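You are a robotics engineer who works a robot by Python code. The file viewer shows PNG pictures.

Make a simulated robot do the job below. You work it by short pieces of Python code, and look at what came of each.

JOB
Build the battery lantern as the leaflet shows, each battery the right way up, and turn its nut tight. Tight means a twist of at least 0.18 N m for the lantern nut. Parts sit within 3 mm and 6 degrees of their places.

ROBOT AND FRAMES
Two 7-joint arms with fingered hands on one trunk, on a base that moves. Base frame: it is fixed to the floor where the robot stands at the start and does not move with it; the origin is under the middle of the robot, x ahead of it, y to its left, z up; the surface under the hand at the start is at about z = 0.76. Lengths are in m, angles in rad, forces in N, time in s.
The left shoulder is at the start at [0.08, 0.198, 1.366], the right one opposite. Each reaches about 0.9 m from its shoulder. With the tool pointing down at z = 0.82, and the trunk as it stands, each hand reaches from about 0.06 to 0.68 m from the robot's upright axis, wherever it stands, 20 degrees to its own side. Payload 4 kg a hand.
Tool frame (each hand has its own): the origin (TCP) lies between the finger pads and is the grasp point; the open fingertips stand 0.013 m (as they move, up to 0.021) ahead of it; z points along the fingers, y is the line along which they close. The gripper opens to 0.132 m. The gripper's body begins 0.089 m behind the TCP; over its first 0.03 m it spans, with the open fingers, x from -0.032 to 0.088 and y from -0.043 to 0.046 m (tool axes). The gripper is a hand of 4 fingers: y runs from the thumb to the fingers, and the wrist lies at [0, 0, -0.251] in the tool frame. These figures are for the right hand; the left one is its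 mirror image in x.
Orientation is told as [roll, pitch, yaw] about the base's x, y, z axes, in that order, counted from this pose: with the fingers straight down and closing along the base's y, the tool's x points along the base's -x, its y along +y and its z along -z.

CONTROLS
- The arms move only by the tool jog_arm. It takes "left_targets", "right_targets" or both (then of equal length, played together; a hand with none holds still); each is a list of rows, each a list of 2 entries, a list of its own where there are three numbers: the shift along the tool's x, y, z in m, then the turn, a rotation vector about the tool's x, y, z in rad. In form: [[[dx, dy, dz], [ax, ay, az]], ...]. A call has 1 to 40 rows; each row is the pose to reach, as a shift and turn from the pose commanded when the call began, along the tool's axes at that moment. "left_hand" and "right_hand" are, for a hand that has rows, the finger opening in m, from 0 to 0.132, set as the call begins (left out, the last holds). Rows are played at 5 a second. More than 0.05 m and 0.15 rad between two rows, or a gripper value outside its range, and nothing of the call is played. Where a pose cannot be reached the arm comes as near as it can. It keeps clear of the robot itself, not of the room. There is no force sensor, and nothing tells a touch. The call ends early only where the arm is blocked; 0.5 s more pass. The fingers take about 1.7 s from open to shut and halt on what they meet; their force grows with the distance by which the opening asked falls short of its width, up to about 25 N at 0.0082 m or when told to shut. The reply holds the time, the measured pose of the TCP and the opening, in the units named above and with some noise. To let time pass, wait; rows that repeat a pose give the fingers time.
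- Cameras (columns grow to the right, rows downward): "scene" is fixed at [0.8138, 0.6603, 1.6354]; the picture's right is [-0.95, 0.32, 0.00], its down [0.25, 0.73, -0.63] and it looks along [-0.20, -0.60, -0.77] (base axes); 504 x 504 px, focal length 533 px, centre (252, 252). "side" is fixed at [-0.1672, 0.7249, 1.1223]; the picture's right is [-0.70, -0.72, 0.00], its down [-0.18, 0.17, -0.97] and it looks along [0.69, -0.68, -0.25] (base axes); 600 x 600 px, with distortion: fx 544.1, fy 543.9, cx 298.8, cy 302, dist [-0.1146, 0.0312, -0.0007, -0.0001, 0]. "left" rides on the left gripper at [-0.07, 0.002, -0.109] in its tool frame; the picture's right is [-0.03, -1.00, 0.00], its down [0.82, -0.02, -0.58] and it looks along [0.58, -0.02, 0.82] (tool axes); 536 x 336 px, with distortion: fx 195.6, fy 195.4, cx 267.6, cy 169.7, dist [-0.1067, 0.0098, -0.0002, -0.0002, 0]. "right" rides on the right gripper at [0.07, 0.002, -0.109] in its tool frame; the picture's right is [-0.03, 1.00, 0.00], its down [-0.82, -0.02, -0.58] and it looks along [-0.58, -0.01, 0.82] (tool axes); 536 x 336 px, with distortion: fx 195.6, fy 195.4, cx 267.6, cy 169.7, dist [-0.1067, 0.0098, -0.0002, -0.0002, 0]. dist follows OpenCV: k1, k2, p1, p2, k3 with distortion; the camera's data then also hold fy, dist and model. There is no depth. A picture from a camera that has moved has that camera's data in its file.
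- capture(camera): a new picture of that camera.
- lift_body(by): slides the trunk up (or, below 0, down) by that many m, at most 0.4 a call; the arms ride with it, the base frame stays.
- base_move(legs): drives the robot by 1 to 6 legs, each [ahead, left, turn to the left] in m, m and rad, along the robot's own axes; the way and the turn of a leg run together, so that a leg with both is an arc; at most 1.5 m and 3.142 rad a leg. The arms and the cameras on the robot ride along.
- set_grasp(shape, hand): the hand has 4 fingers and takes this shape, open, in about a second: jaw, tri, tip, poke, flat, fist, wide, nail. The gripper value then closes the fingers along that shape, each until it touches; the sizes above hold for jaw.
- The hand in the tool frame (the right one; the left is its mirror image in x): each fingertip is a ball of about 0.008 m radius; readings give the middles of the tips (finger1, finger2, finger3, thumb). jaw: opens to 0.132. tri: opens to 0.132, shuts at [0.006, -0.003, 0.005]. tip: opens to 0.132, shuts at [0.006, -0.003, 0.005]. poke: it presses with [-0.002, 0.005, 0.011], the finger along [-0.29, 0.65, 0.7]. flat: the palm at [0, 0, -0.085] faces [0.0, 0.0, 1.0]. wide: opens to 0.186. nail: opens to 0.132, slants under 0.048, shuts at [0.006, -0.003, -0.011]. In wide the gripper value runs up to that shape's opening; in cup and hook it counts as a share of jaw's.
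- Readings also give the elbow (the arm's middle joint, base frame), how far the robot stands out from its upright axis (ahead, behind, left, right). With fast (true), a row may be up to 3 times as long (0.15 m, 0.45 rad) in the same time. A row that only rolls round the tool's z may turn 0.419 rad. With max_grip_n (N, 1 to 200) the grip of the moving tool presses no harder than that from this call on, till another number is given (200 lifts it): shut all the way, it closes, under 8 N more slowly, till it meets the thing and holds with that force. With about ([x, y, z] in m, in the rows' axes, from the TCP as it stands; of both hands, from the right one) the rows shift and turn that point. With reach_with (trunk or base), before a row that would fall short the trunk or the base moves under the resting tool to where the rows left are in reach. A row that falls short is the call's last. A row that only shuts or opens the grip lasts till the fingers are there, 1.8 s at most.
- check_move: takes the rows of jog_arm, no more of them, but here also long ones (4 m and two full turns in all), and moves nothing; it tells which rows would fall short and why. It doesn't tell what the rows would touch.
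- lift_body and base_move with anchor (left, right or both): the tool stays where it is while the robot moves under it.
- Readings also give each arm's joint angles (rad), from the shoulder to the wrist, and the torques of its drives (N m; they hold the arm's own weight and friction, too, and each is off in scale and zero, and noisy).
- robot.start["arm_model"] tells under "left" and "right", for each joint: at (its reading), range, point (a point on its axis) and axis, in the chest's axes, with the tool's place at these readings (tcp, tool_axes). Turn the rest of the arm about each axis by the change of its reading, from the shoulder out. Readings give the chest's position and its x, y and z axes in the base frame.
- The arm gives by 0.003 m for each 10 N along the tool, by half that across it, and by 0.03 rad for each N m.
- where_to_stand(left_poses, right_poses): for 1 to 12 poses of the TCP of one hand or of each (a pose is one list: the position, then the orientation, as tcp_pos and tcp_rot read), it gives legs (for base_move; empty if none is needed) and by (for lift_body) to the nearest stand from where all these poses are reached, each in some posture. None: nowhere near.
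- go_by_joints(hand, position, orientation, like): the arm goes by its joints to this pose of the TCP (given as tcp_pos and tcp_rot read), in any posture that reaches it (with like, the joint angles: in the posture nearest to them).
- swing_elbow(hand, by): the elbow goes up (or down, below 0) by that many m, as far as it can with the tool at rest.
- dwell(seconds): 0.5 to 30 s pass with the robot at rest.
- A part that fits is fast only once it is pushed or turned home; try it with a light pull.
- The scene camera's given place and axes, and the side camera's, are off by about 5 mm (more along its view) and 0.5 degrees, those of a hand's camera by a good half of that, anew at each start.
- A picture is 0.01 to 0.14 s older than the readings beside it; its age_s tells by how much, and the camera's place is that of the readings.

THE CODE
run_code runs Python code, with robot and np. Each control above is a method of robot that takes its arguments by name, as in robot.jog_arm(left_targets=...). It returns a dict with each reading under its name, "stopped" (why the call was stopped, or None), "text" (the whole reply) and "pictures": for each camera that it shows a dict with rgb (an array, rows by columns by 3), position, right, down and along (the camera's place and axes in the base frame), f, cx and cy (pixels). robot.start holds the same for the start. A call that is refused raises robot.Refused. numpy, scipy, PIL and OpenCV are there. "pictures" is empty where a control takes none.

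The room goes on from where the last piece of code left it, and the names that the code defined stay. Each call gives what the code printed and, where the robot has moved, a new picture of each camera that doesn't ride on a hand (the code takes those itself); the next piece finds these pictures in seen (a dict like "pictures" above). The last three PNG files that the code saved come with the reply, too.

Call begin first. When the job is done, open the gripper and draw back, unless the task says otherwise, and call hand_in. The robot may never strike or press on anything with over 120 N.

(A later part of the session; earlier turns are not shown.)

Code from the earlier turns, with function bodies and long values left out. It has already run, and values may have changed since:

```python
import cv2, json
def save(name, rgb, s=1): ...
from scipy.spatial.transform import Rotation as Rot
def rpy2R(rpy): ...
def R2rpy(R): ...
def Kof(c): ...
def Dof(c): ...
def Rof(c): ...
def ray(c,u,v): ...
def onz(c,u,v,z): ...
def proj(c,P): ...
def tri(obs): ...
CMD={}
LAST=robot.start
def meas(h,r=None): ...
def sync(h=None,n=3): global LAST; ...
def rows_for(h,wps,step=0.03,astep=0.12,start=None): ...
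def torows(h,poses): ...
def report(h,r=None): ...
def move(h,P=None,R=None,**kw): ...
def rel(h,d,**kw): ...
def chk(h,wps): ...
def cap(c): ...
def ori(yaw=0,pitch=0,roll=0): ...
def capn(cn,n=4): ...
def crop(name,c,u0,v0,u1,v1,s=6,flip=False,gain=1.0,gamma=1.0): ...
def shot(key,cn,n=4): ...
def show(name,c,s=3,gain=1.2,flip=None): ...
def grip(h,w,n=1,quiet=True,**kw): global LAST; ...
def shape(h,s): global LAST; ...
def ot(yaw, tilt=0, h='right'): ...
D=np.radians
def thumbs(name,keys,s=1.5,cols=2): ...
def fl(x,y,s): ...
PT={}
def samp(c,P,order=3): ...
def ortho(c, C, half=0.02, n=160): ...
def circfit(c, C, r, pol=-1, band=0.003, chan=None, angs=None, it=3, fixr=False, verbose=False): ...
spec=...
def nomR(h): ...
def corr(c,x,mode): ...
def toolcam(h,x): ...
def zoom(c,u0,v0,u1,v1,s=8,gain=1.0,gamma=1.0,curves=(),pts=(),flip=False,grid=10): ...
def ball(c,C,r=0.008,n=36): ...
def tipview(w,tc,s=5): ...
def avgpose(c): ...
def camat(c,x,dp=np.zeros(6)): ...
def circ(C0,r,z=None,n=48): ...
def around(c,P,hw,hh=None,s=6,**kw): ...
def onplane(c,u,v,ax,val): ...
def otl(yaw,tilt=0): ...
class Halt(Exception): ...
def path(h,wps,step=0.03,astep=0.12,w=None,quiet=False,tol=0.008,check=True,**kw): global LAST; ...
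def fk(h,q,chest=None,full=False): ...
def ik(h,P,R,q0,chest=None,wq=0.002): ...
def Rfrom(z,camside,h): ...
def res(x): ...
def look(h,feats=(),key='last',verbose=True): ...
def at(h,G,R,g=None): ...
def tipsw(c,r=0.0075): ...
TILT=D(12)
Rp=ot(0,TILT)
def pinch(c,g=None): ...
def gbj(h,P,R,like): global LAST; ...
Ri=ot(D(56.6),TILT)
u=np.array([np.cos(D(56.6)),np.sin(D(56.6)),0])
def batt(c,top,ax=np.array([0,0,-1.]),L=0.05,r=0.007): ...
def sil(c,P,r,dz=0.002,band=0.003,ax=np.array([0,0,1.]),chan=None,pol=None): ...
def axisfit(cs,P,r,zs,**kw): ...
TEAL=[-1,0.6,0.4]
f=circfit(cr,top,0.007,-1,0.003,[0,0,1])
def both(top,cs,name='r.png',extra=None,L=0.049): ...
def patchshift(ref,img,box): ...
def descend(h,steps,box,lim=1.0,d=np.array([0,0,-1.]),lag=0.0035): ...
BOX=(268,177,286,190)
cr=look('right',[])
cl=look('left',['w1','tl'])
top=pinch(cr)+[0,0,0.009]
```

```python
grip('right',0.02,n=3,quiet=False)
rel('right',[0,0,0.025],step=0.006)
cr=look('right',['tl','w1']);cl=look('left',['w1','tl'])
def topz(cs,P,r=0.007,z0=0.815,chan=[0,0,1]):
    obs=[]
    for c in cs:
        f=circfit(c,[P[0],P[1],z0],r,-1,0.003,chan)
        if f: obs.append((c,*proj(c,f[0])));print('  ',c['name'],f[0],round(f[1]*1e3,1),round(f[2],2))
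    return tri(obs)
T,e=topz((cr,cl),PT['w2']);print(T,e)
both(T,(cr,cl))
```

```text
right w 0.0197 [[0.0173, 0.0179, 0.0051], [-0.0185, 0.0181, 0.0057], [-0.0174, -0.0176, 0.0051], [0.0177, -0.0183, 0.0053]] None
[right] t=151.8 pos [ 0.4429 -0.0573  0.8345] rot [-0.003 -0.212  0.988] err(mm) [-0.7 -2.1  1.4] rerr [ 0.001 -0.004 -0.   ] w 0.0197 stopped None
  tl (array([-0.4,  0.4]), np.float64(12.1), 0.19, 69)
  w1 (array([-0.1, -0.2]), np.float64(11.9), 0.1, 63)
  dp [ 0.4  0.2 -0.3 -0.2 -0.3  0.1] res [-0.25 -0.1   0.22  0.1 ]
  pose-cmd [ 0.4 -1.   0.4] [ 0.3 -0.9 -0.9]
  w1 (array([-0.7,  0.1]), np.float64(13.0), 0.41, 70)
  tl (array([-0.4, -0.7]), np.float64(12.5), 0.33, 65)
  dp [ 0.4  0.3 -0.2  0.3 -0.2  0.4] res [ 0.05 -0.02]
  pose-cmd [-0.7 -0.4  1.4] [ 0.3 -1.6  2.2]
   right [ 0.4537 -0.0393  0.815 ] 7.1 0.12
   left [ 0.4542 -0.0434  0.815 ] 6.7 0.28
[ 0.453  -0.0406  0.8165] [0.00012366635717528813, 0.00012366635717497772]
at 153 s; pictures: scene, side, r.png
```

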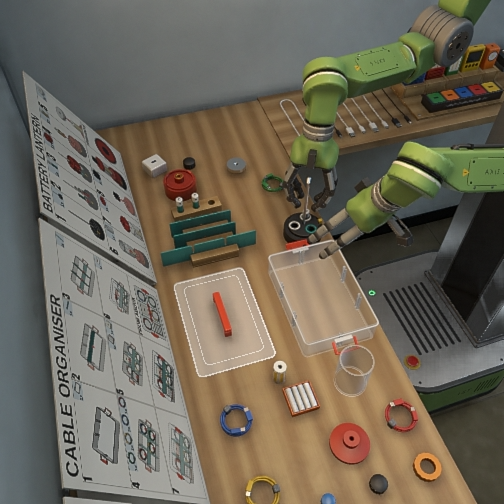

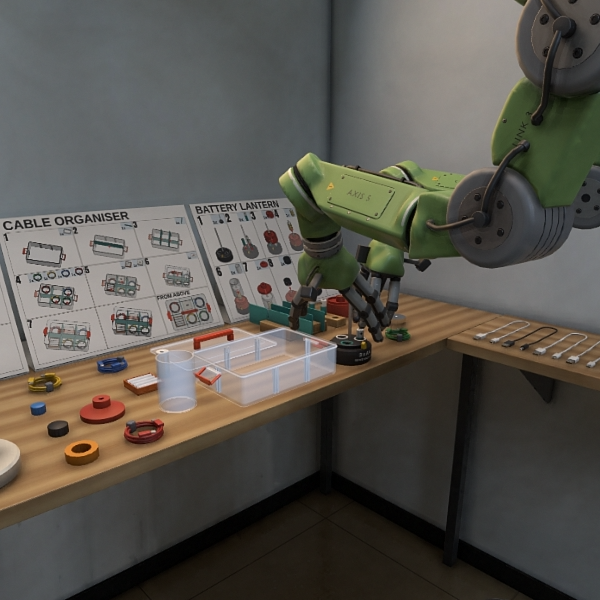

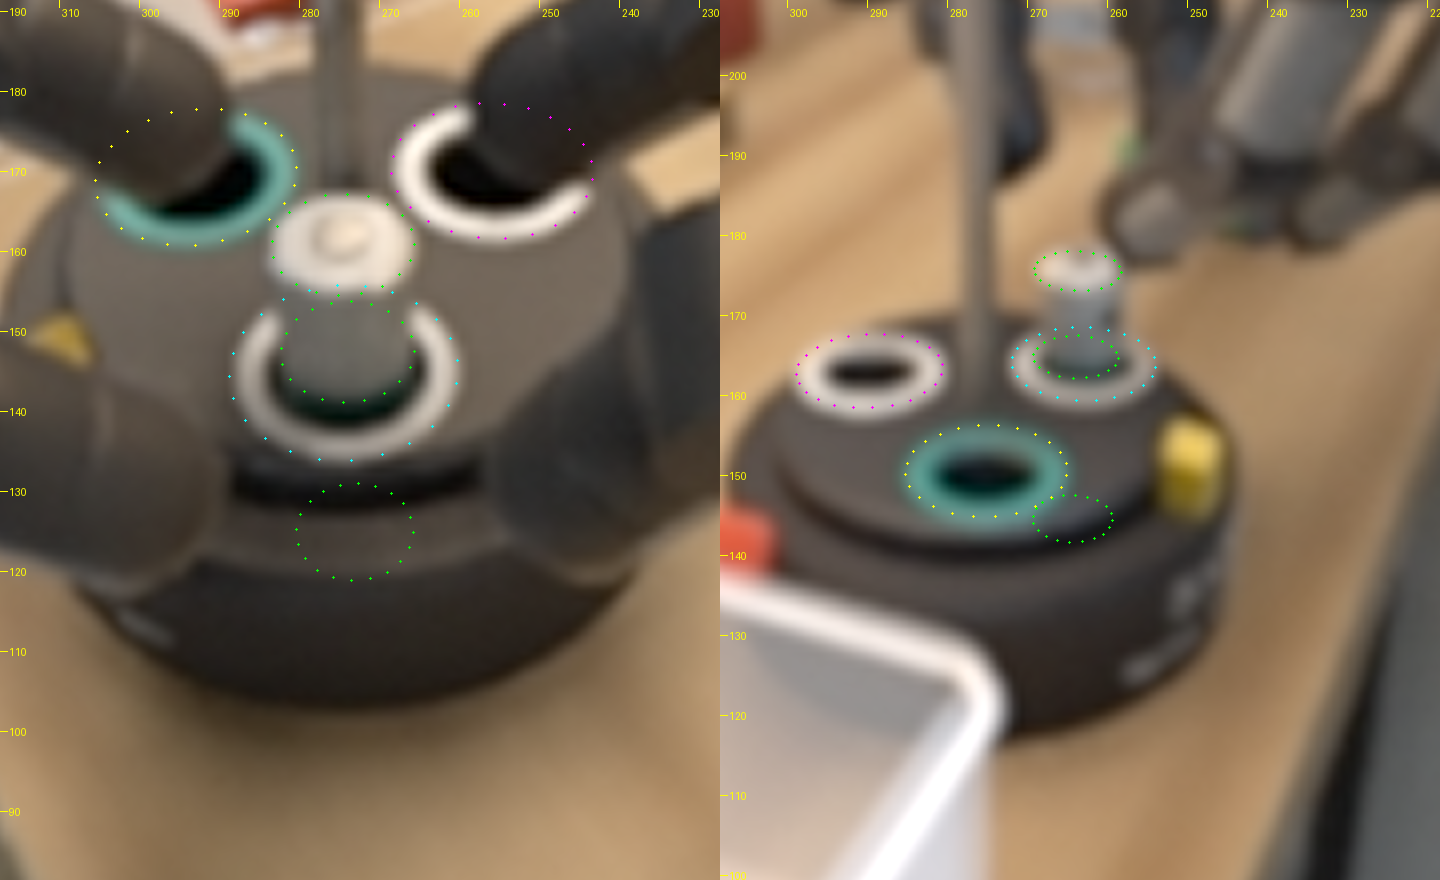

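```python
grip('right',0.0,n=3)
cr=look('right',[])
rel('right',np.array([T[0],T[1],0.828])-pinch(cr),step=0.003)
e0=meas('right')[0]-CMD['right'][0]
for i in range(5):
    rel('right',[0,0,-0.0018],quiet=True,check=False);print(round(0.828-0.0018*(i+1),4),np.round((meas('right')[0]-CMD['right'][0]-e0)*1e3,1),LAST['right_joint torques'],np.array(LAST['right_fingertips'])[1:3].tolist())
cl=look('left',['w1','tl']);cr=look('right',[]);both(T,(cr,cl),'r2.png')
rel('right',[0,0,0.015],step=0.005);grip('right',0.02,n=2)
cr=look('right',['tl','w1']);cl=look('left',['w1','tl'])
T,e=topz((cr,cl),PT['w2']);print(T,e)
```

```text
pose-cmd [-0.1 -1.2  0.8] [ 0.5 -0.7 -1.1]
[right] t=155.7 pos [ 0.4431 -0.0574  0.8308] rot [-0.001 -0.21   0.986] err(mm) [ 0.3 -2.5  2.4] rerr [-0.    -0.001 -0.002] w 0.0 stopped None
0.8262 [ 0.2 -0.1  1. ] [-0.18, 6.23, 9.89, 6.22, 0.07, -0.02, -0.25] [[-0.0179, 0.0043, 0.0049], [-0.019, -0.0053, 0.0044]]
0.8244 [0.3 0.3 2.4] [-0.1, 5.68, 8.38, 4.99, 0.09, -0.14, -0.2] [[-0.0179, 0.0043, 0.0049], [-0.019, -0.0053, 0.0044]]
0.8226 [0.6 1.7 3. ] [0.36, 3.82, 7.5, 4.5, -0.3, -0.23, -0.26] [[-0.0179, 0.0043, 0.0049], [-0.019, -0.0053, 0.0044]]
0.8208 [0.7 1.9 4.6] [0.34, 3.88, 6.07, 3.0, -0.43, -0.35, -0.17] [[-0.0183, 0.0041, 0.0042], [-0.019, -0.0053, 0.0044]]
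[right] t=158.0 pos [ 0.4439 -0.0556  0.828 ] rot [-0.004 -0.22   0.989] err(mm) [ 1.1 -0.7  8.6] rerr [ 0.007 -0.009  0.   ] w 0.0 stopped None
Traceback (most recent call last):
  File "code34", line 7, in <module>
    rel('right',[0,0,-0.0018],quiet=True,check=False);print(round(0.828-0.0018*(i+1),4),np.round((meas('right')[0]-CMD['right'][0]-e0)*1e3,1),LAST['right_joint torques'],np.array(LAST['right_fingertips'])[1:3].tolist())
    ~~~^^^^^^^^^^^^^^^^^^^^^^^^^^^^^^^^^^^^^^^^^^^^^^
  File "code3", line 47, in rel
    def rel(h,d,**kw): return move(h,CMD[h][0]+np.array(d,float),**kw)
                              ~~~~^^^^^^^^^^^^^^^^^^^^^^^^^^^^^^^^^^^^
  File "code3", line 46, in move
    def move(h,P=None,R=None,**kw): return path(h,[(P,R)],**kw)
                                           ~~~~^^^^^^^^^^^^^^^^
  File "code20", line 18, in path
    report(h);CMD[h]=(P,R);raise Halt(str(r['stopped'])+' (CMD resynced)')
                           ^^^^^^^^^^^^^^^^^^^^^^^^^^^^^^^^^^^^^^^^^^^^^^^
Halt: None (CMD resynced)
at 158 s; pictures: scene, side
```

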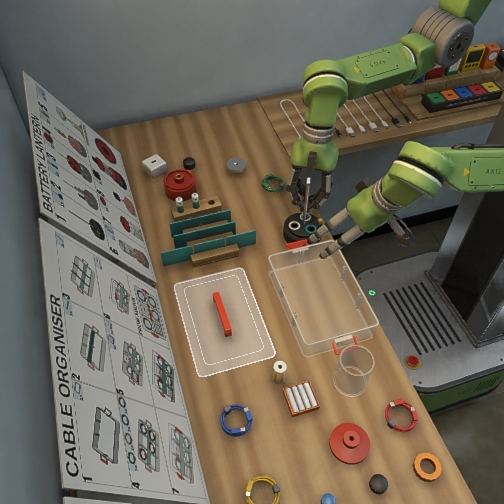

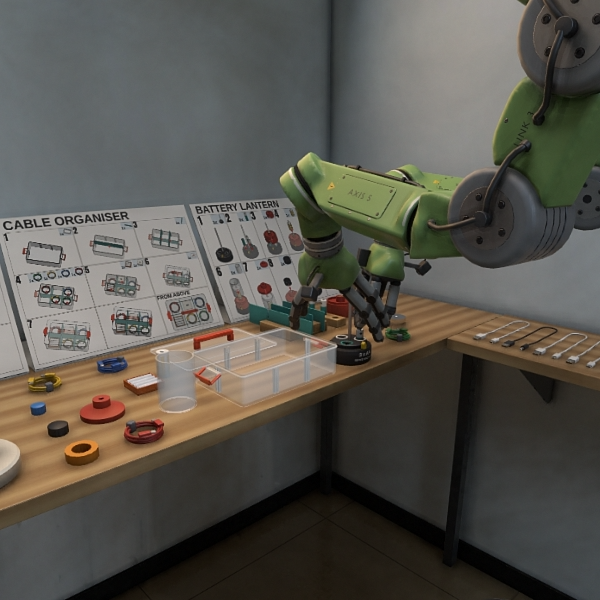

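```python
import inspect
def path(h,wps,step=0.03,astep=0.12,w=None,quiet=False,tol=0.009,check=True,**kw):
    global LAST
    poses=rows_for(h,wps,step,astep)
    while poses:
        ch,poses=poses[:40],poses[40:]
        a={h+'_targets':torows(h,ch)}
        if check:
            t=robot.check_move(**a)['text']
            if 'every row is in reach' not in t: raise Halt('not moved: '+t)
        if w is not None: a[h+'_hand']=w
        r=robot.jog_arm(**a,**kw);LAST=r;CMD[h]=ch[-1]
        P,R=meas(h,r)
        extra=[ln for ln in r['text'].split('\n') if not ln.split(':')[0] in r]
        if extra: print('note:',extra)
        if r['stopped'] or any('short' in x for x in extra):
            report(h);CMD[h]=(P,R);raise Halt(str(r['stopped'])+' (CMD resynced)')
        if np.linalg.norm(P-ch[-1][0])>tol or Rot.from_matrix(R@ch[-1][1].T).magnitude()>0.06:
            report(h);raise Halt('large lag (CMD kept)')
    if not quiet: report(h)
    return r
CMD['right']=(CMD['right'][0]-np.array([0.0011,-0.0007,0.0086]),Ri)
rel('right',[0,0,0.02],step=0.005);grip('right',0.02,n=2)
cr=look('right',['tl','w1']);cl=look('left',['w1','tl'])
T,e=topz((cr,cl),PT['w2']);print(T,e);PT['t2']=T
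path('right',[(CMD['right'][0]-0.04*u+[0,0,0.03],None),([0.53,-0.17,0.88],ot(D(15),TILT))],w=0.02)
G=np.array([*PT['b2'][:2],0.8058])
move('right',at('right',G+[0,0,0.03],Rp),Rp,w=0.035)
c=look('right',['b2','b3'])
rel('right',G-pinch(c),step=0.008)
c=look('right',['b2','b3']);print(pinch(c),G,LAST['right_joint angles'])
save('r.png',zoom(c,170,90,380,250,5,1.3,0.8,tipsw(c)+[proj(c,circ(PT[n],0.007,n=20)) for n in('b2','b3')],flip=True))
```

```text
[right] t=159.1 pos [ 0.4427 -0.0573  0.8421] rot [-0.002 -0.213  0.986] err(mm) [-0.1 -2.4  2.7] rerr [ 0.002 -0.004 -0.002] w 0.0 stopped None
  tl (array([0.4, 0.3]), np.float64(11.8), 0.12, 67)
  w1 (array([0.5, 0.1]), np.float64(11.8), 0.1, 66)
  dp [-0.3  0.  -0.3 -0.1  0.1  0.2] res [-0.05 -0.06  0.07  0.03]
  pose-cmd [ 1.  -1.1  0.6] [ 0.6 -1.3 -0.7]
  w1 (array([-1.6,  1. ]), np.float64(12.7), 0.41, 70)
  tl (array([-1.1, -0.2]), np.float64(12.6), 0.3, 68)
  dp [ 0.9  0.3  0.1  0.1 -0.4  0.5] res [0.08 0.01]
  pose-cmd [-0.7 -0.5  1.3] [-0.9 -2.2  2.4]
   right [ 0.4538 -0.0392  0.815 ] 7.1 0.13
   left [ 0.4537 -0.0437  0.815 ] 6.8 0.33
[ 0.4527 -0.0407  0.8168] [0.000212600923629284, 0.00021260092362917232]
[right] t=164.1 pos [ 0.5308 -0.1734  0.8805] rot [-0.002 -0.212  0.261] err(mm) [ 0.8 -3.4  0.5] rerr [-0.001 -0.003 -0.001] w 0.021 stopped None
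[right] t=165.8 pos [ 0.6446 -0.1664  0.8388] rot [ 0.003 -0.209 -0.004] err(mm) [-0.6 -1.1  1.9] rerr [ 0.003  0.    -0.003] w 0.0355 stopped None
  b2 (array([ 0.4, -1. ]), np.float64(6.8), 0.15, 72)
  b3 (array([ 0.2, -0.8]), np.float64(7.0), 0.15, 72)
  dp [-0.3  0.9 -0.   0.2 -0.2 -0.3] res [ 0.15 -0.1  -0.12  0.1 ]
  pose-cmd [-0.2 -0.1  0.4] [ 1.7  1.9 -4.5]
[right] t=167.8 pos [ 0.6448 -0.1677  0.8076] rot [ 0.003 -0.208 -0.004] err(mm) [-0.6 -2.5  1. ] rerr [ 0.003  0.001 -0.003] w 0.0355 stopped None
  b2 (array([0.1, 0.1]), np.float64(6.9), 0.16, 72)
  b3 (array([0.3, 0. ]), np.float64(7.2), 0.28, 72)
  dp [ 0.  -0.1 -0.1 -0.   0.2  0.3] res [-0.07  0.04  0.08 -0.06]
  pose-cmd [ 0.1 -1.5  1.6] [ 2.8  1.6 -3.2]
[ 0.6641 -0.1667  0.807 ] [ 0.6639 -0.1653  0.8058] [-0.059, 0.463, 0.258, 0.74, 2.698, 1.485, 1.208]
at 168 s; pictures: scene, side, r.png
```

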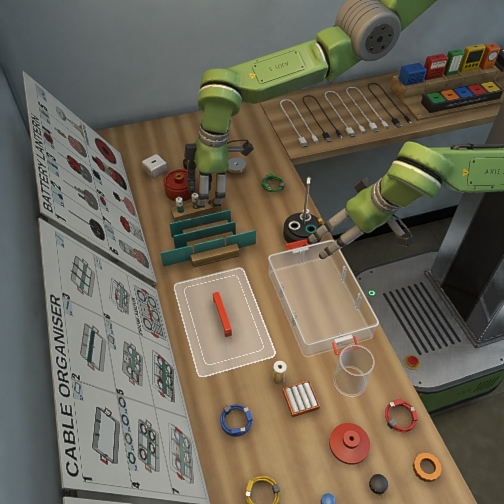

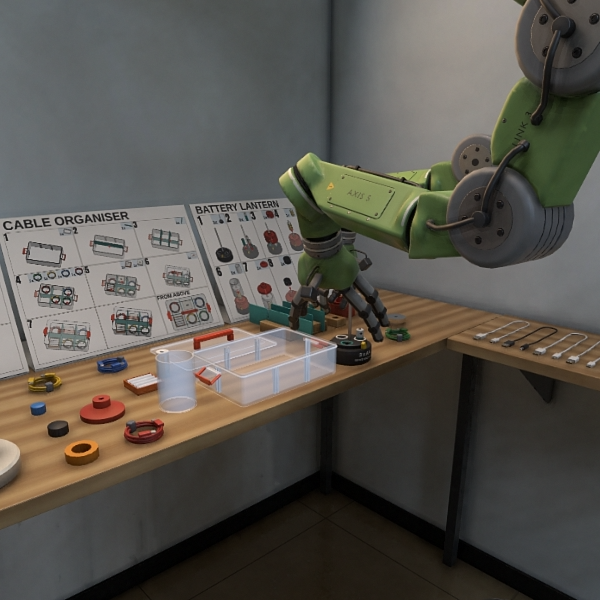

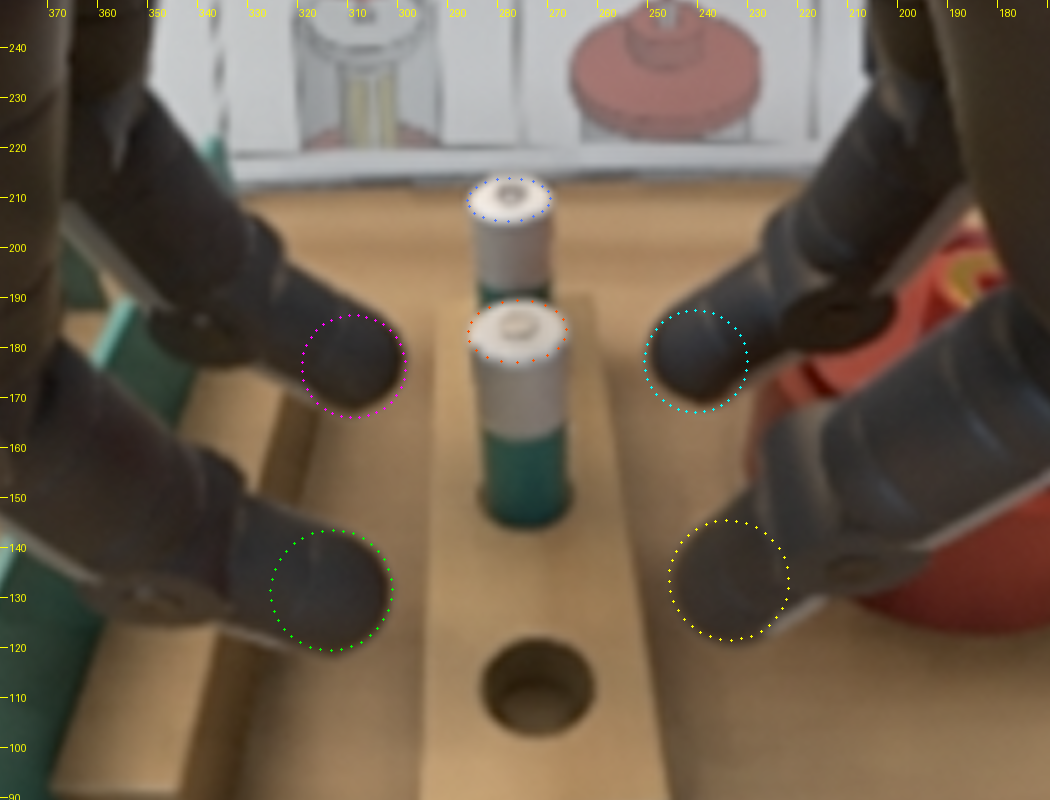

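```python
rel('right',[-0.0008,0.0008,-0.0018],quiet=True)
def pick_batt():
    grip('right',0.022,n=2,max_grip_n=7)
    grip('right',0.0,n=6,quiet=False,max_grip_n=7)
    grip('right',0.0,n=3,quiet=False,max_grip_n=12)
    rel('right',[0,0,0.008],step=0.004,quiet=True)
    rel('right',[0,0,0.035],step=0.006)
pick_batt()
c=look('right',[])
save('r.png',zoom(c,200,100,350,240,6,1.3,0.8,tipsw(c),flip=True))
Ri=ot(D(155),TILT);G=np.array([*PT['w1'][:2],0.858])
chk('right',[([0.56,-0.14,0.89],ot(D(80),TILT)),([0.54,-0.07,0.88],Ri),(at('right',G,Ri),Ri),(at('right',G-[0,0,0.05],Ri),Ri)])
```

```text
right w 0.0005 [[0.018, 0.0058, 0.0053], [-0.0182, 0.0125, 0.0061], [-0.0178, -0.0117, 0.0062], [0.018, -0.0051, 0.0053]] None
right w 0.0009 [[0.0179, 0.0055, 0.0035], [-0.0182, 0.0125, 0.0049], [-0.0178, -0.0114, 0.0055], [0.0182, -0.0042, 0.0039]] None
[right] t=175.1 pos [ 0.6445 -0.1672  0.8499] rot [ 0.003 -0.209 -0.004] err(mm) [-0.1 -2.8  2.1] rerr [ 0.003  0.    -0.003] w 0.0008 stopped None
  pose-cmd [ 0.4 -2.3  0.9] [ 3.1  1.8 -3.1]
every row is in reach
right fingertips at the last pose, as now bent (base frame): [[0.514, -0.048, 0.803], [0.479, -0.038, 0.81], [0.49, -0.017, 0.81], [0.518, -0.039, 0.803]]
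at 176 s; pictures: scene, side, r.png
```

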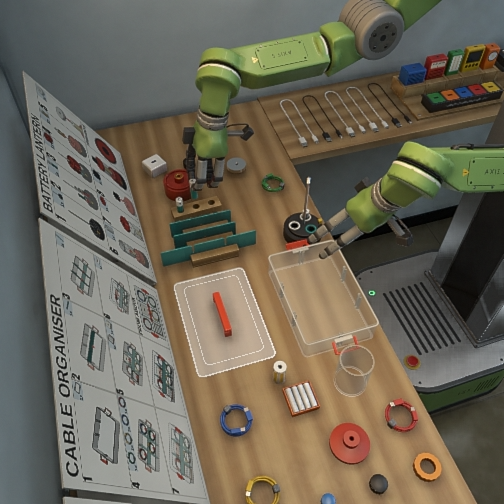

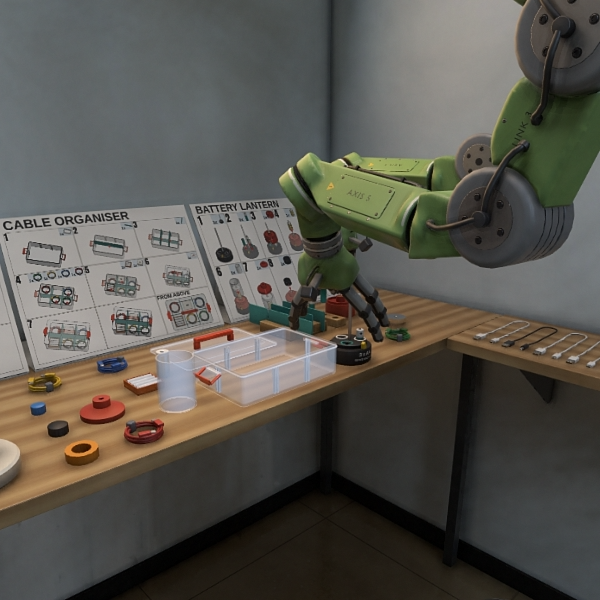

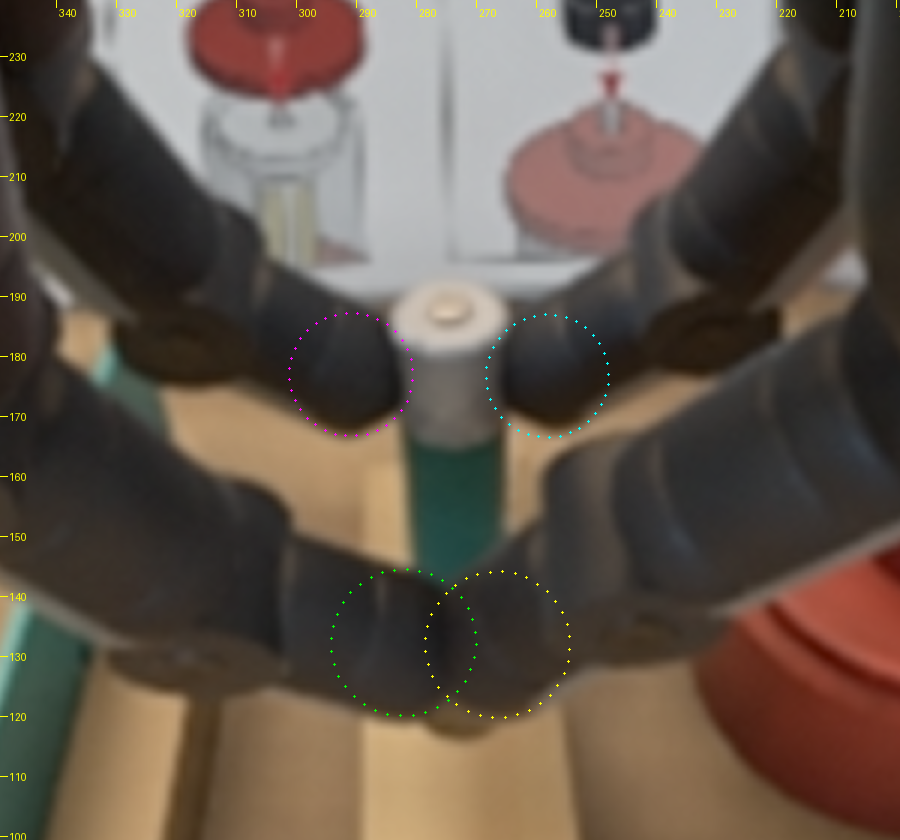

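```python
move('left',[0.485,0.10,0.865],otl(D(-93),0.4))
u=np.array([np.cos(D(155)),np.sin(D(155)),0])
path('right',[([0.60,-0.165,0.89],Rp),([0.56,-0.14,0.89],ot(D(80),TILT)),([0.545,-0.07,0.885],Ri),(at('right',G-0.03*u,Ri),Ri)],step=0.02,astep=0.1)
move('right',at('right',G+[0,0.001,-0.008],Ri),step=0.008)
print(LAST['right_joint angles'])
spec['t2']=(0.007,-1,[0,0,1])
cr=look('right',['tl','t2']);cl=look('left',['w1','tl','t2'])
top=pinch(cr)+[0,0,0.009];print(top)
x=axisfit([cr,cl],[*PT['w1'][:2],0.81],0.007,[[0.836,0.831,0.826],[0.833,0.827,0.82,0.815]],chan=TEAL,band=0.002)
f=circfit(cr,top,0.007,-1,0.003,[0,0,1]);print(f,(f[0]-PT['w1'])*1e3)
top[:2]=PT['w1'][:2];both(top,(cr,cl))
```

```text
[left] t=177.1 pos [0.4831 0.1005 0.8657] rot [-0.007  0.403  1.514] err(mm) [-1.9  0.5  0.7] rerr [-0.003 -0.006 -0.002] w 0.1318 stopped None
[right] t=184.6 pos [ 0.5286 -0.0468  0.861 ] rot [ 0.003 -0.207  2.705] err(mm) [ 0.8 -0.7  1.9] rerr [-0.004 -0.001  0.   ] w 0.0009 stopped None
[right] t=186.3 pos [ 0.5009 -0.0343  0.8531] rot [ 0.003 -0.207  2.705] err(mm) [ 0.3 -1.8  2. ] rerr [-0.004 -0.001  0.   ] w 0.0009 stopped None
[-0.293, 0.166, 0.745, 0.642, 2.557, 2.11, -1.553]
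  tl (array([-0.8, -0.9]), np.float64(13.1), 0.3, 56)
  t2 (array([-0.6, -0.5]), np.float64(7.2), 0.19, 72)
  dp [ 0.3  0.5 -0.2  0.1 -0.2 -0.2] res [-0.04 -0.02]
  pose-cmd [ 1.3 -1.1  0.9] [-3.  -1.8 -1.9]
  w1 (array([-1.1,  0.5]), np.float64(13.3), 0.19, 62)
  tl (array([-0.7,  0.2]), np.float64(13.3), 0.46, 67)
  t2 (array([-0.8, -0.5]), np.float64(6.6), 0.3, 53)
  dp [ 0.5  0.  -0.2  0.2 -0.2  0.6] res [ 0.06 -0.02]
  pose-cmd [-1.5  0.1  0.5] [-2.9 -3.5 -0.3]
[ 0.485  -0.0256  0.8598]
   right 0.836 off -0.02 r 5.83 [-0.4  -0.92]
   right 0.831 off 0.04 r 5.71 [-0.4  -0.92]
   right 0.826 off 0.58 r 5.34 [-0.4  -0.92]
   left 0.833 off 0.7 r 6.9 [ 1.   -0.02]
   left 0.827 off 0.45 r 6.56 [ 1.   -0.02]
   left 0.82 off 0.6 r 6.51 [ 1.   -0.02]
   left 0.815 off 0.51 r 6.7 [ 1.   -0.02]
  offset mm [ 0.43 -1.11] slope [0.009 0.03 ]
(array([ 0.4848, -0.0255,  0.8598]), np.float64(0.0069916632801480996), 0.15733201248297563, 72) [ 1.0613  0.0314 60.6735]
at 187 s; pictures: scene, side, r.png
```

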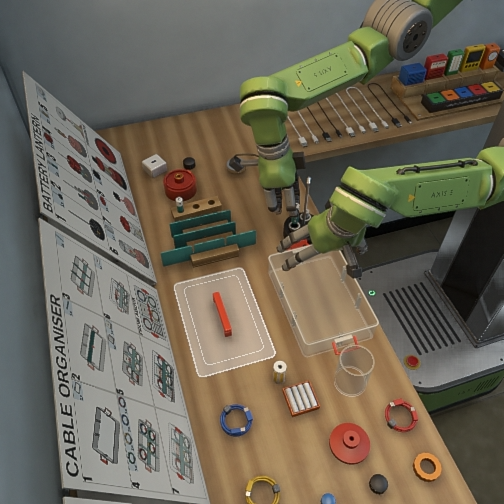

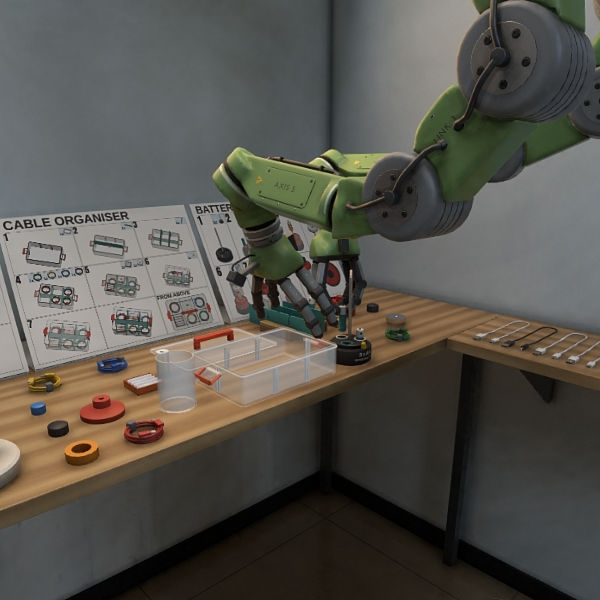

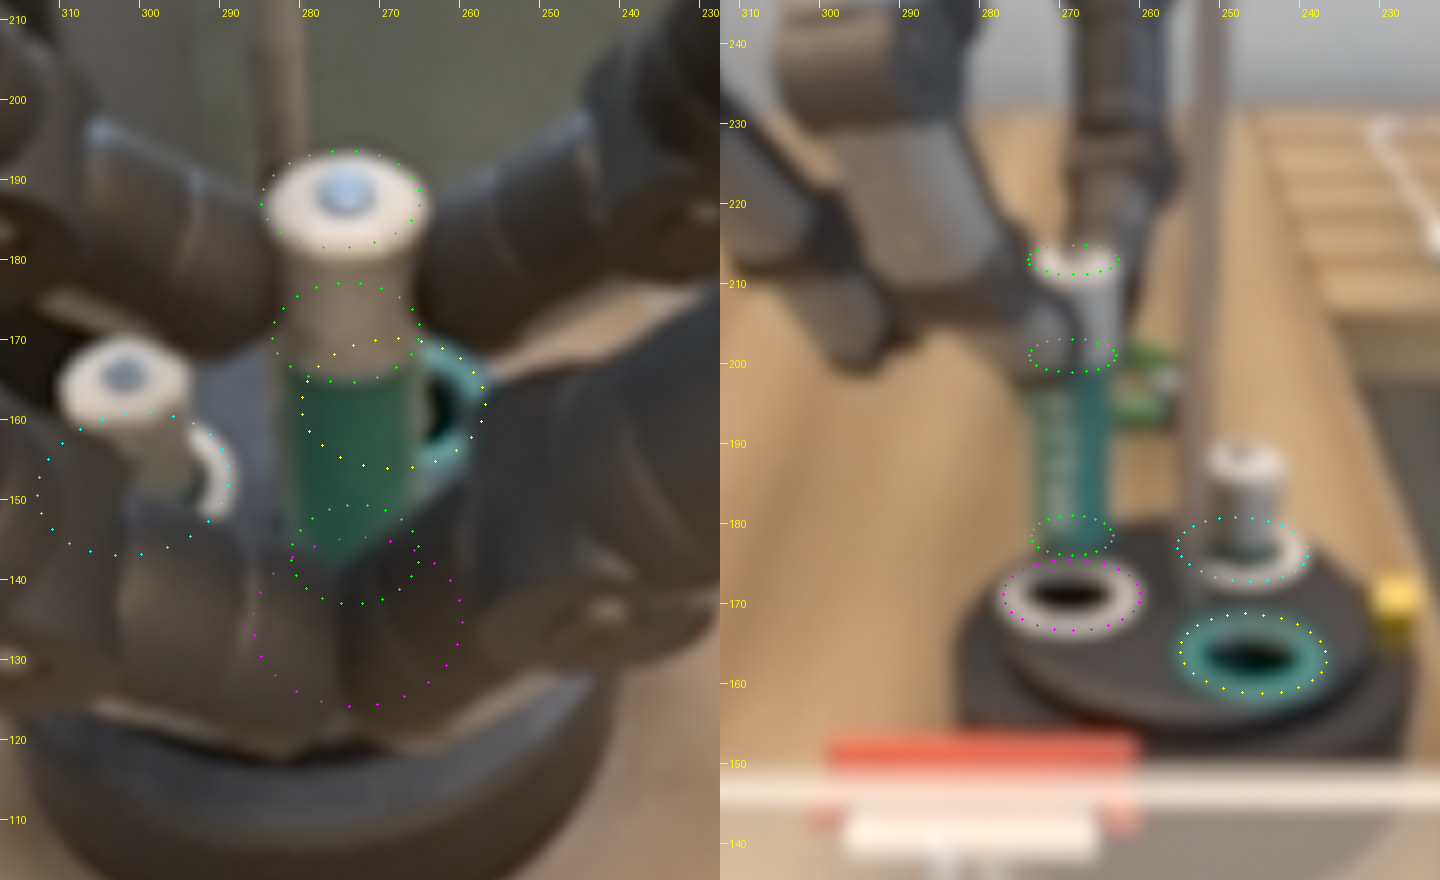

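```python
rel('right',[-0.0006,0.0002,0],quiet=True)
BOX=(266,177,284,191)
ok=descend('right',[0.008,0.004,0.003,0.004,0.006,0.006,0.006,0.003,0.002],BOX)
cr=look('right',['t2']);cl=look('left',['tl','t2'])
top=pinch(cr)+[0,0,0.009];print(top);top[:2]=PT['w1'][:2];both(top,(cr,cl))
```

```text
z 0.8431 lag [ 0.5  0.1 -0.5] shift [0. 0.] 1.0 dtq [-0.   0.2 -0.   0.1  0.  -0.1]
z 0.8391 lag [-0.4  0.5 -1.2] shift [0. 0.] 0.99 dtq [-0.2  0.5 -0.3 -0.2  0.1 -0.1]
z 0.8361 lag [-1.8 -0.2 -0.9] shift [0.25 0.25] 0.99 dtq [ 0.1  0.4 -0.4 -0.1  0.  -0.1]
z 0.8321 lag [-0.6 -0.6 -0.8] shift [0.25 0.  ] 0.97 dtq [ 0.2 -0.6 -0.5  0.1 -0.  -0.1]
z 0.8261 lag [-0.8 -0.5  0.5] shift [0.25 0.25] 0.99 dtq [ 0.4 -0.  -0.9 -0.4 -0.  -0. ]
z 0.8201 lag [ 0.7  0.7 -2. ] shift [0.25 0.  ] 0.98 dtq [-0.  -0.2 -0.1 -0.   0.1 -0. ]
z 0.8141 lag [-0.1  0.9 -1. ] shift [0.25 0.  ] 0.98 dtq [-0.2 -0.2 -0.3 -0.1  0.1  0.1]
z 0.8111 lag [ 0.3 -0.8 -1.7] shift [0.25 0.  ] 0.98 dtq [-0.4  0.3 -0.8 -0.5  0.2  0.1]
z 0.8091 lag [-1.2  2.  -0.2] shift [0.25 0.25] 0.99 dtq [-0.  -0.1 -0.6 -0.4  0.1  0.1]
  t2 (array([-1.8,  0.2]), np.float64(7.8), 0.25, 60)
  dp [ 0.5  0.  -0.8  0.  -0.2  0. ] res [-0.02 -0.05]
  pose-cmd [0.7 0.2 0.7] [-3.  -0.8 -1.8]
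  tl (array([-1.1,  0.2]), np.float64(13.6), 0.29, 59)
  t2 (array([-1. , -0.5]), np.float64(6.6), 0.15, 54)
  dp [ 0.7  0.  -0.2  0.2 -0.3  0.7] res [ 0.07 -0.02]
  pose-cmd [-1.4  0.1  0.5] [-2.9 -3.6 -0.2]
[ 0.4839 -0.0242  0.8176]
at 196 s; pictures: scene, side, r.png
```

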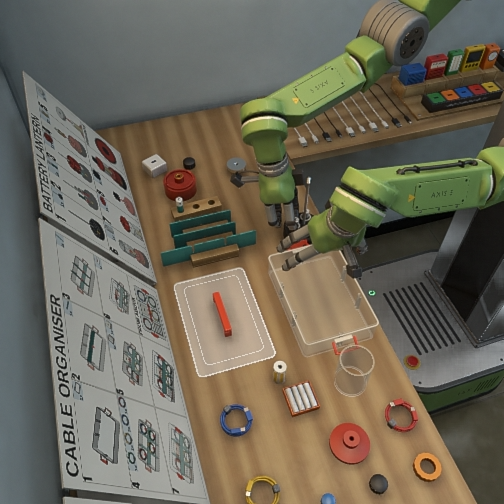

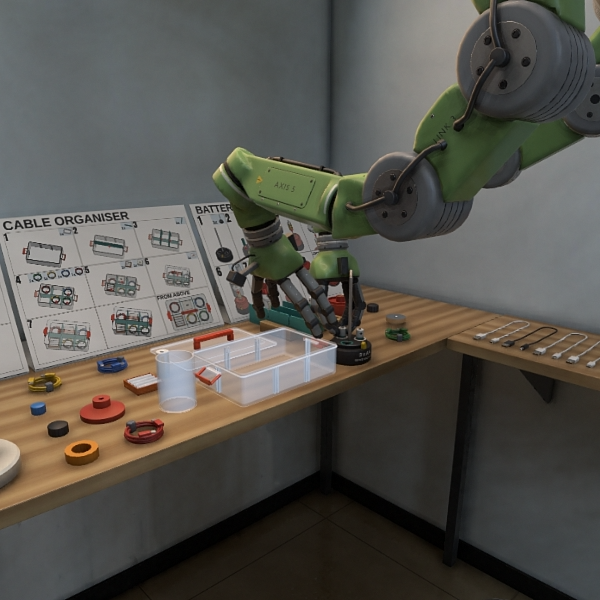

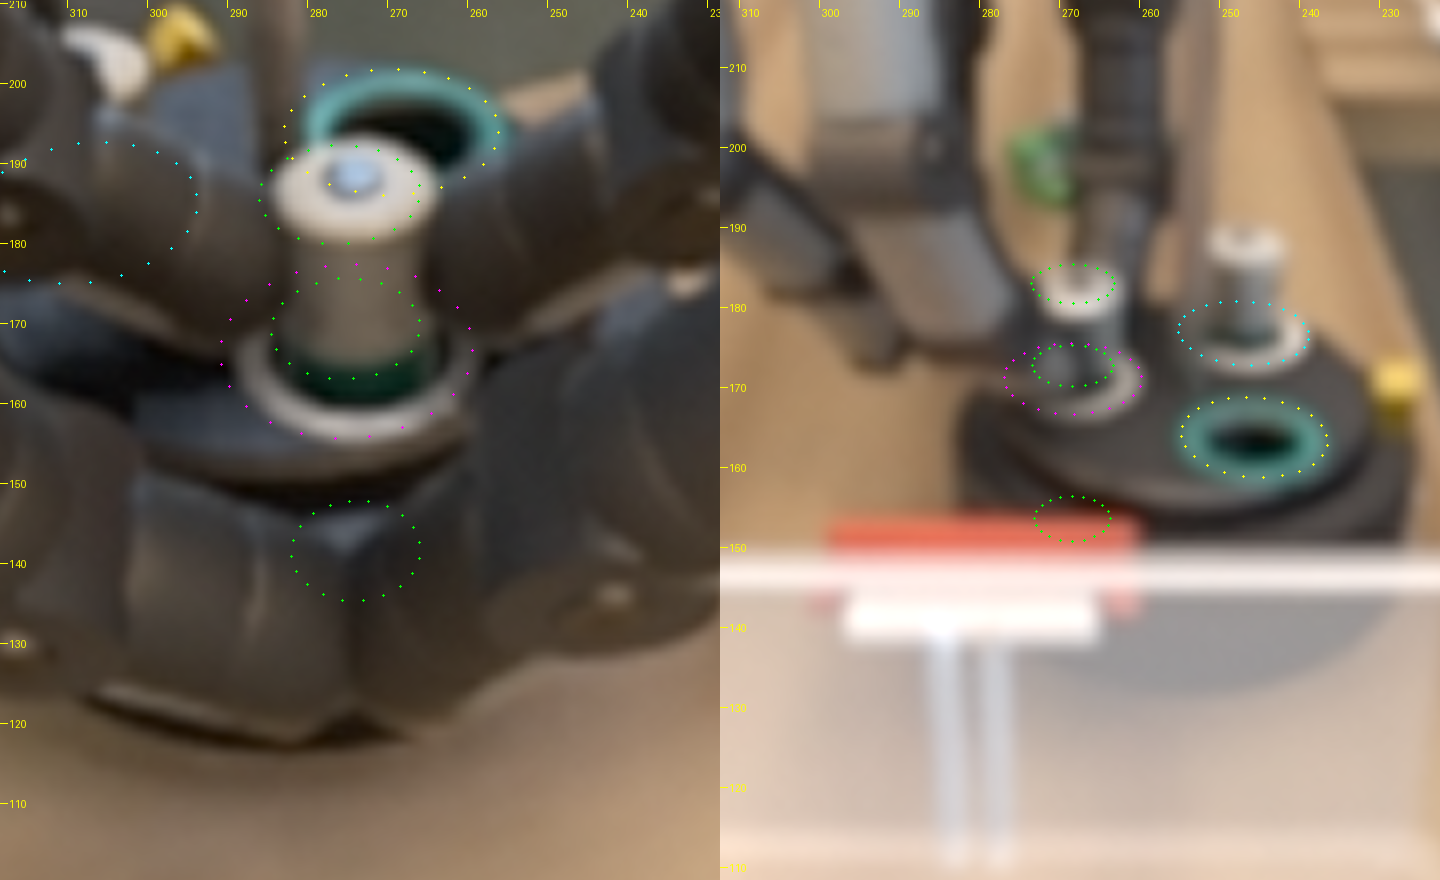

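```python
grip('right',0.019,n=3,quiet=False)
rel('right',[0,0,0.025],step=0.006)
cr=look('right',['tl','t2']);cl=look('left',['tl','t2'])
T,e=topz((cr,cl),PT['w1']);print(T,e);PT['t1']=T;spec['t1']=spec['t2']
both(T,(cr,cl))
path('right',[(CMD['right'][0]-0.05*u+[0,0,0.03],None),([0.56,-0.15,0.92],ot(D(90),TILT)),([0.52,-0.22,1.0],ot(D(20),0.3)),([0.50,-0.22,1.06],ot(0,0.3))])
move('left',[0.47,0.20,0.98],otl(D(-80),0.4))
P,R=CMD['right'];q0=np.array(LAST['right_joint angles']);print(q0);q0[4]=np.pi-q0[4];q0[5]*=-1;q0[6]-=1.5
q,e=ik('right',P,R,q0);print(q,e)
```

```text
right w 0.0198 [[0.0179, 0.0172, 0.0049], [-0.0174, 0.0184, 0.0049], [-0.0185, -0.0179, 0.0052], [0.018, -0.0168, 0.0042]] None
[right] t=199.0 pos [ 0.4993 -0.0344  0.836 ] rot [ 0.001 -0.207  2.703] err(mm) [-0.7 -2.1  1.9] rerr [-0.002 -0.002 -0.002] w 0.0198 stopped None
  tl (array([-1.2,  0.7]), np.float64(12.0), 0.21, 63)
  t2 (array([0.8, 3. ]), np.float64(6.7), 0.29, 54)
  dp [ 0.7 -1.8  0.4 -0.3 -0.5 -0.6] res [-1.19 -0.28  1.83  0.2 ]
  pose-cmd [-0.2 -3.5  1.2] [-3.7 -1.3 -2.9]
  tl (array([-0.2,  0.2]), np.float64(13.1), 0.69, 72)
  t2 (array([-0.8,  0.4]), np.float64(6.1), 0.22, 51)
  pose-cmd [-2.1  0.   0.7] [-3.1 -3.4 -0.9]
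   right [ 0.4808 -0.0264  0.815 ] 7.1 0.21
   left [ 0.4833 -0.0234  0.815 ] 7.3 0.3
[ 0.4822 -0.0262  0.8145] [0.0013782851919127731, 0.001378285191912877]
[right] t=206.3 pos [ 0.5019 -0.2204  1.0608] rot [ 0.002 -0.304 -0.001] err(mm) [ 1.9 -0.4  0.8] rerr [ 0.002 -0.004 -0.   ] w 0.0198 stopped None
[left] t=208.1 pos [0.4701 0.2003 0.9803] rot [-0.004  0.398  1.743] err(mm) [0.1 0.3 0.3] rerr [ 0.003 -0.003 -0.001] w 0.1318 stopped None
[ 0.07  -0.356  1.161  1.463  2.121  2.576  0.471]
[ 0.0657 -0.4148  1.2457  1.3975  1.0065 -2.5016 -0.6409] 1.3695914378017135e-05
at 208 s; pictures: scene, side, r.png
```

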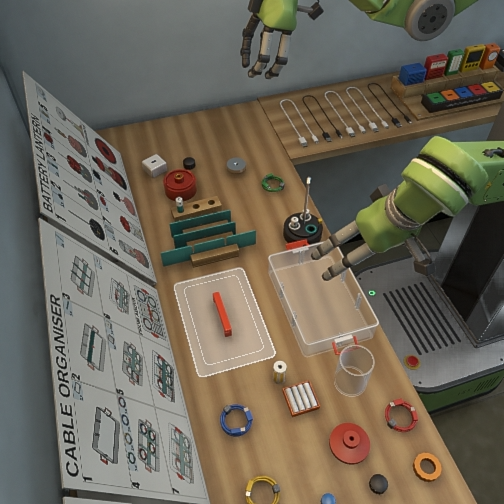

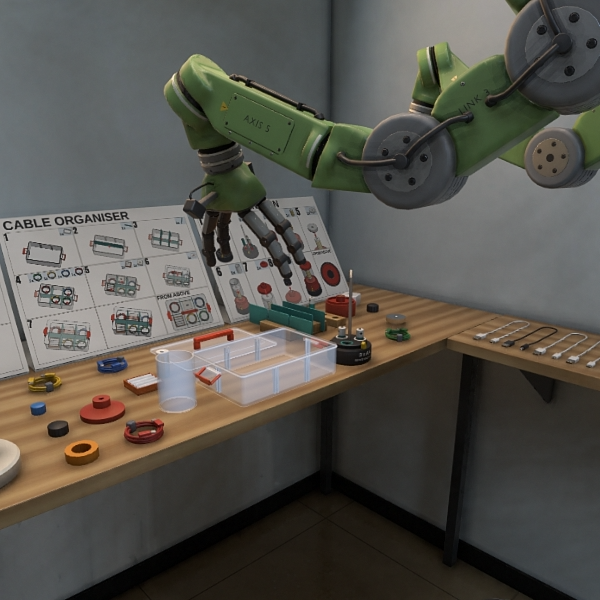

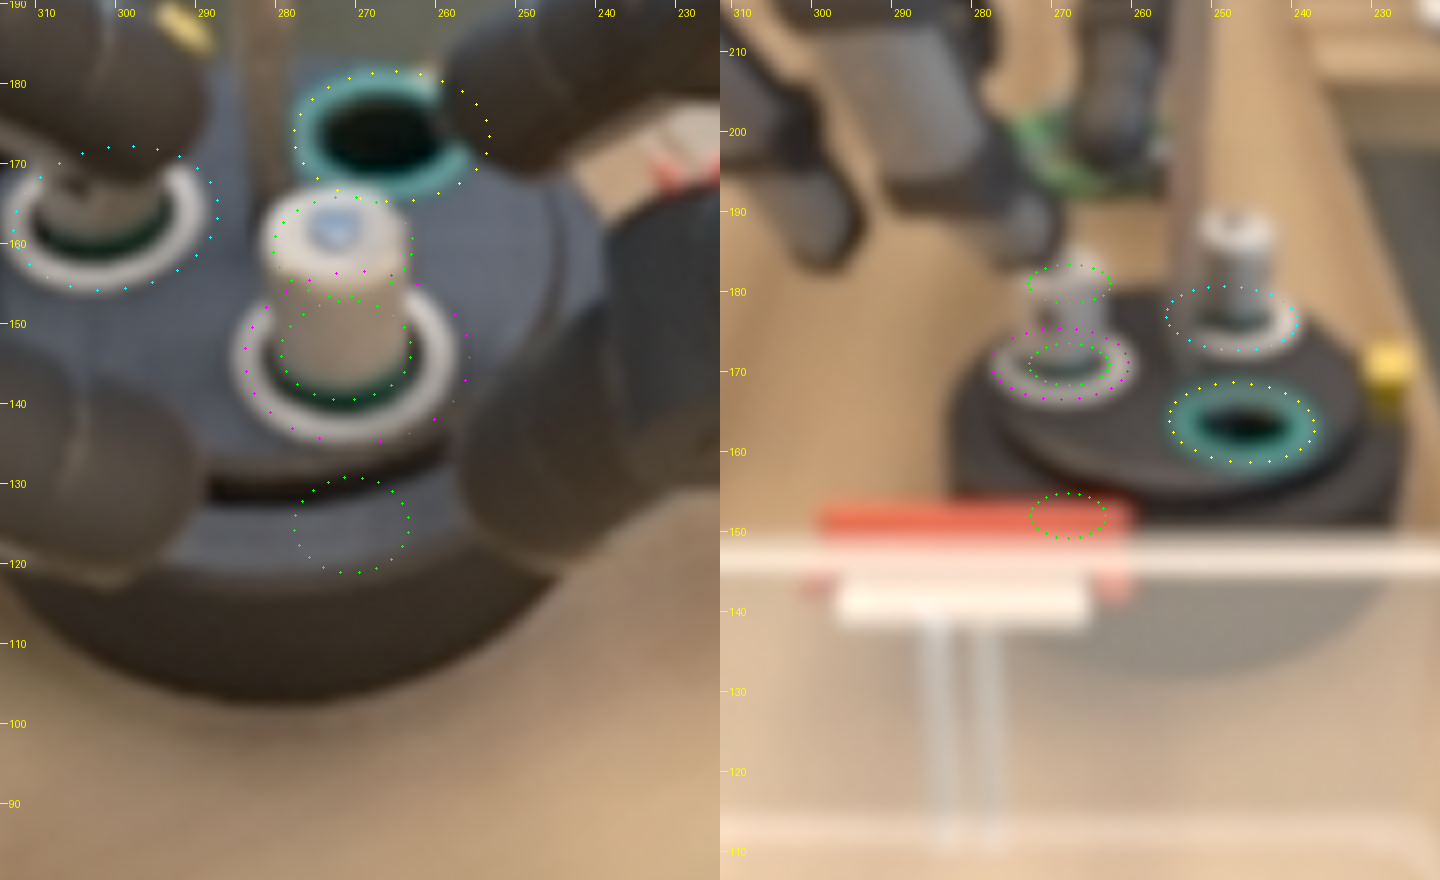

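```python
gbj('right',P,R,q)
G=np.array([*PT['b3'][:2],0.8052])
path('right',[([0.60,-0.17,0.90],Rp),(at('right',G+[0,0,0.03],Rp),Rp)],w=0.035)
c=look('right',['b3'])
rel('right',G-pinch(c)+[-0.0005,0,0],step=0.008)
c=look('right',['b3']);print(pinch(c),G,LAST['right_joint angles'])
save('r.png',zoom(c,170,90,380,250,5,1.3,0.8,tipsw(c)+[proj(c,circ(PT[n],0.007,n=20)) for n in('b3',)],flip=True))
```

```text
[right] t=214.3 pos [ 0.4997 -0.2196  1.0601] rot [ 0.001 -0.298 -0.003] err(mm) [-0.3  0.4  0.1] rerr [ 0.001  0.002 -0.003] w 0.0198 stopped None
[0.068, -0.419, 1.255, 1.389, 1.004, -2.494, -0.646]
[right] t=217.0 pos [ 0.6808 -0.1634  0.8337] rot [ 0.002 -0.205  0.   ] err(mm) [-0.4  0.4 -2.6] rerr [0.002 0.004 0.   ] w 0.0351 stopped None
  b3 (array([-0.1, -0.2]), np.float64(6.8), 0.15, 72)
  dp [ 0.   0.1  0.   0.  -0.   0. ] res [0.01 0.  ]
  pose-cmd [ 0.3  1.4 -2.9] [1.1 0.3 0.5]
[right] t=218.8 pos [ 0.6798 -0.1665  0.8077] rot [ 0.001 -0.209 -0.001] err(mm) [-0.6 -1.2 -1.5] rerr [ 0.001  0.    -0.001] w 0.0351 stopped None
  b3 (array([-0.5, -1. ]), np.float64(6.8), 0.18, 72)
  dp [ 0.2  1.   0.2 -0.  -0.   0.1] res [0.05 0.02]
  pose-cmd [-0.3  0.5 -2.1] [1.3 0.2 0. ]
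[ 0.6987 -0.1648  0.806 ] [ 0.6998 -0.1638  0.8052] [-0.058, 0.747, 0.093, 0.45, 0.34, -1.269, -1.155]
at 219 s; pictures: scene, side, r.png
```

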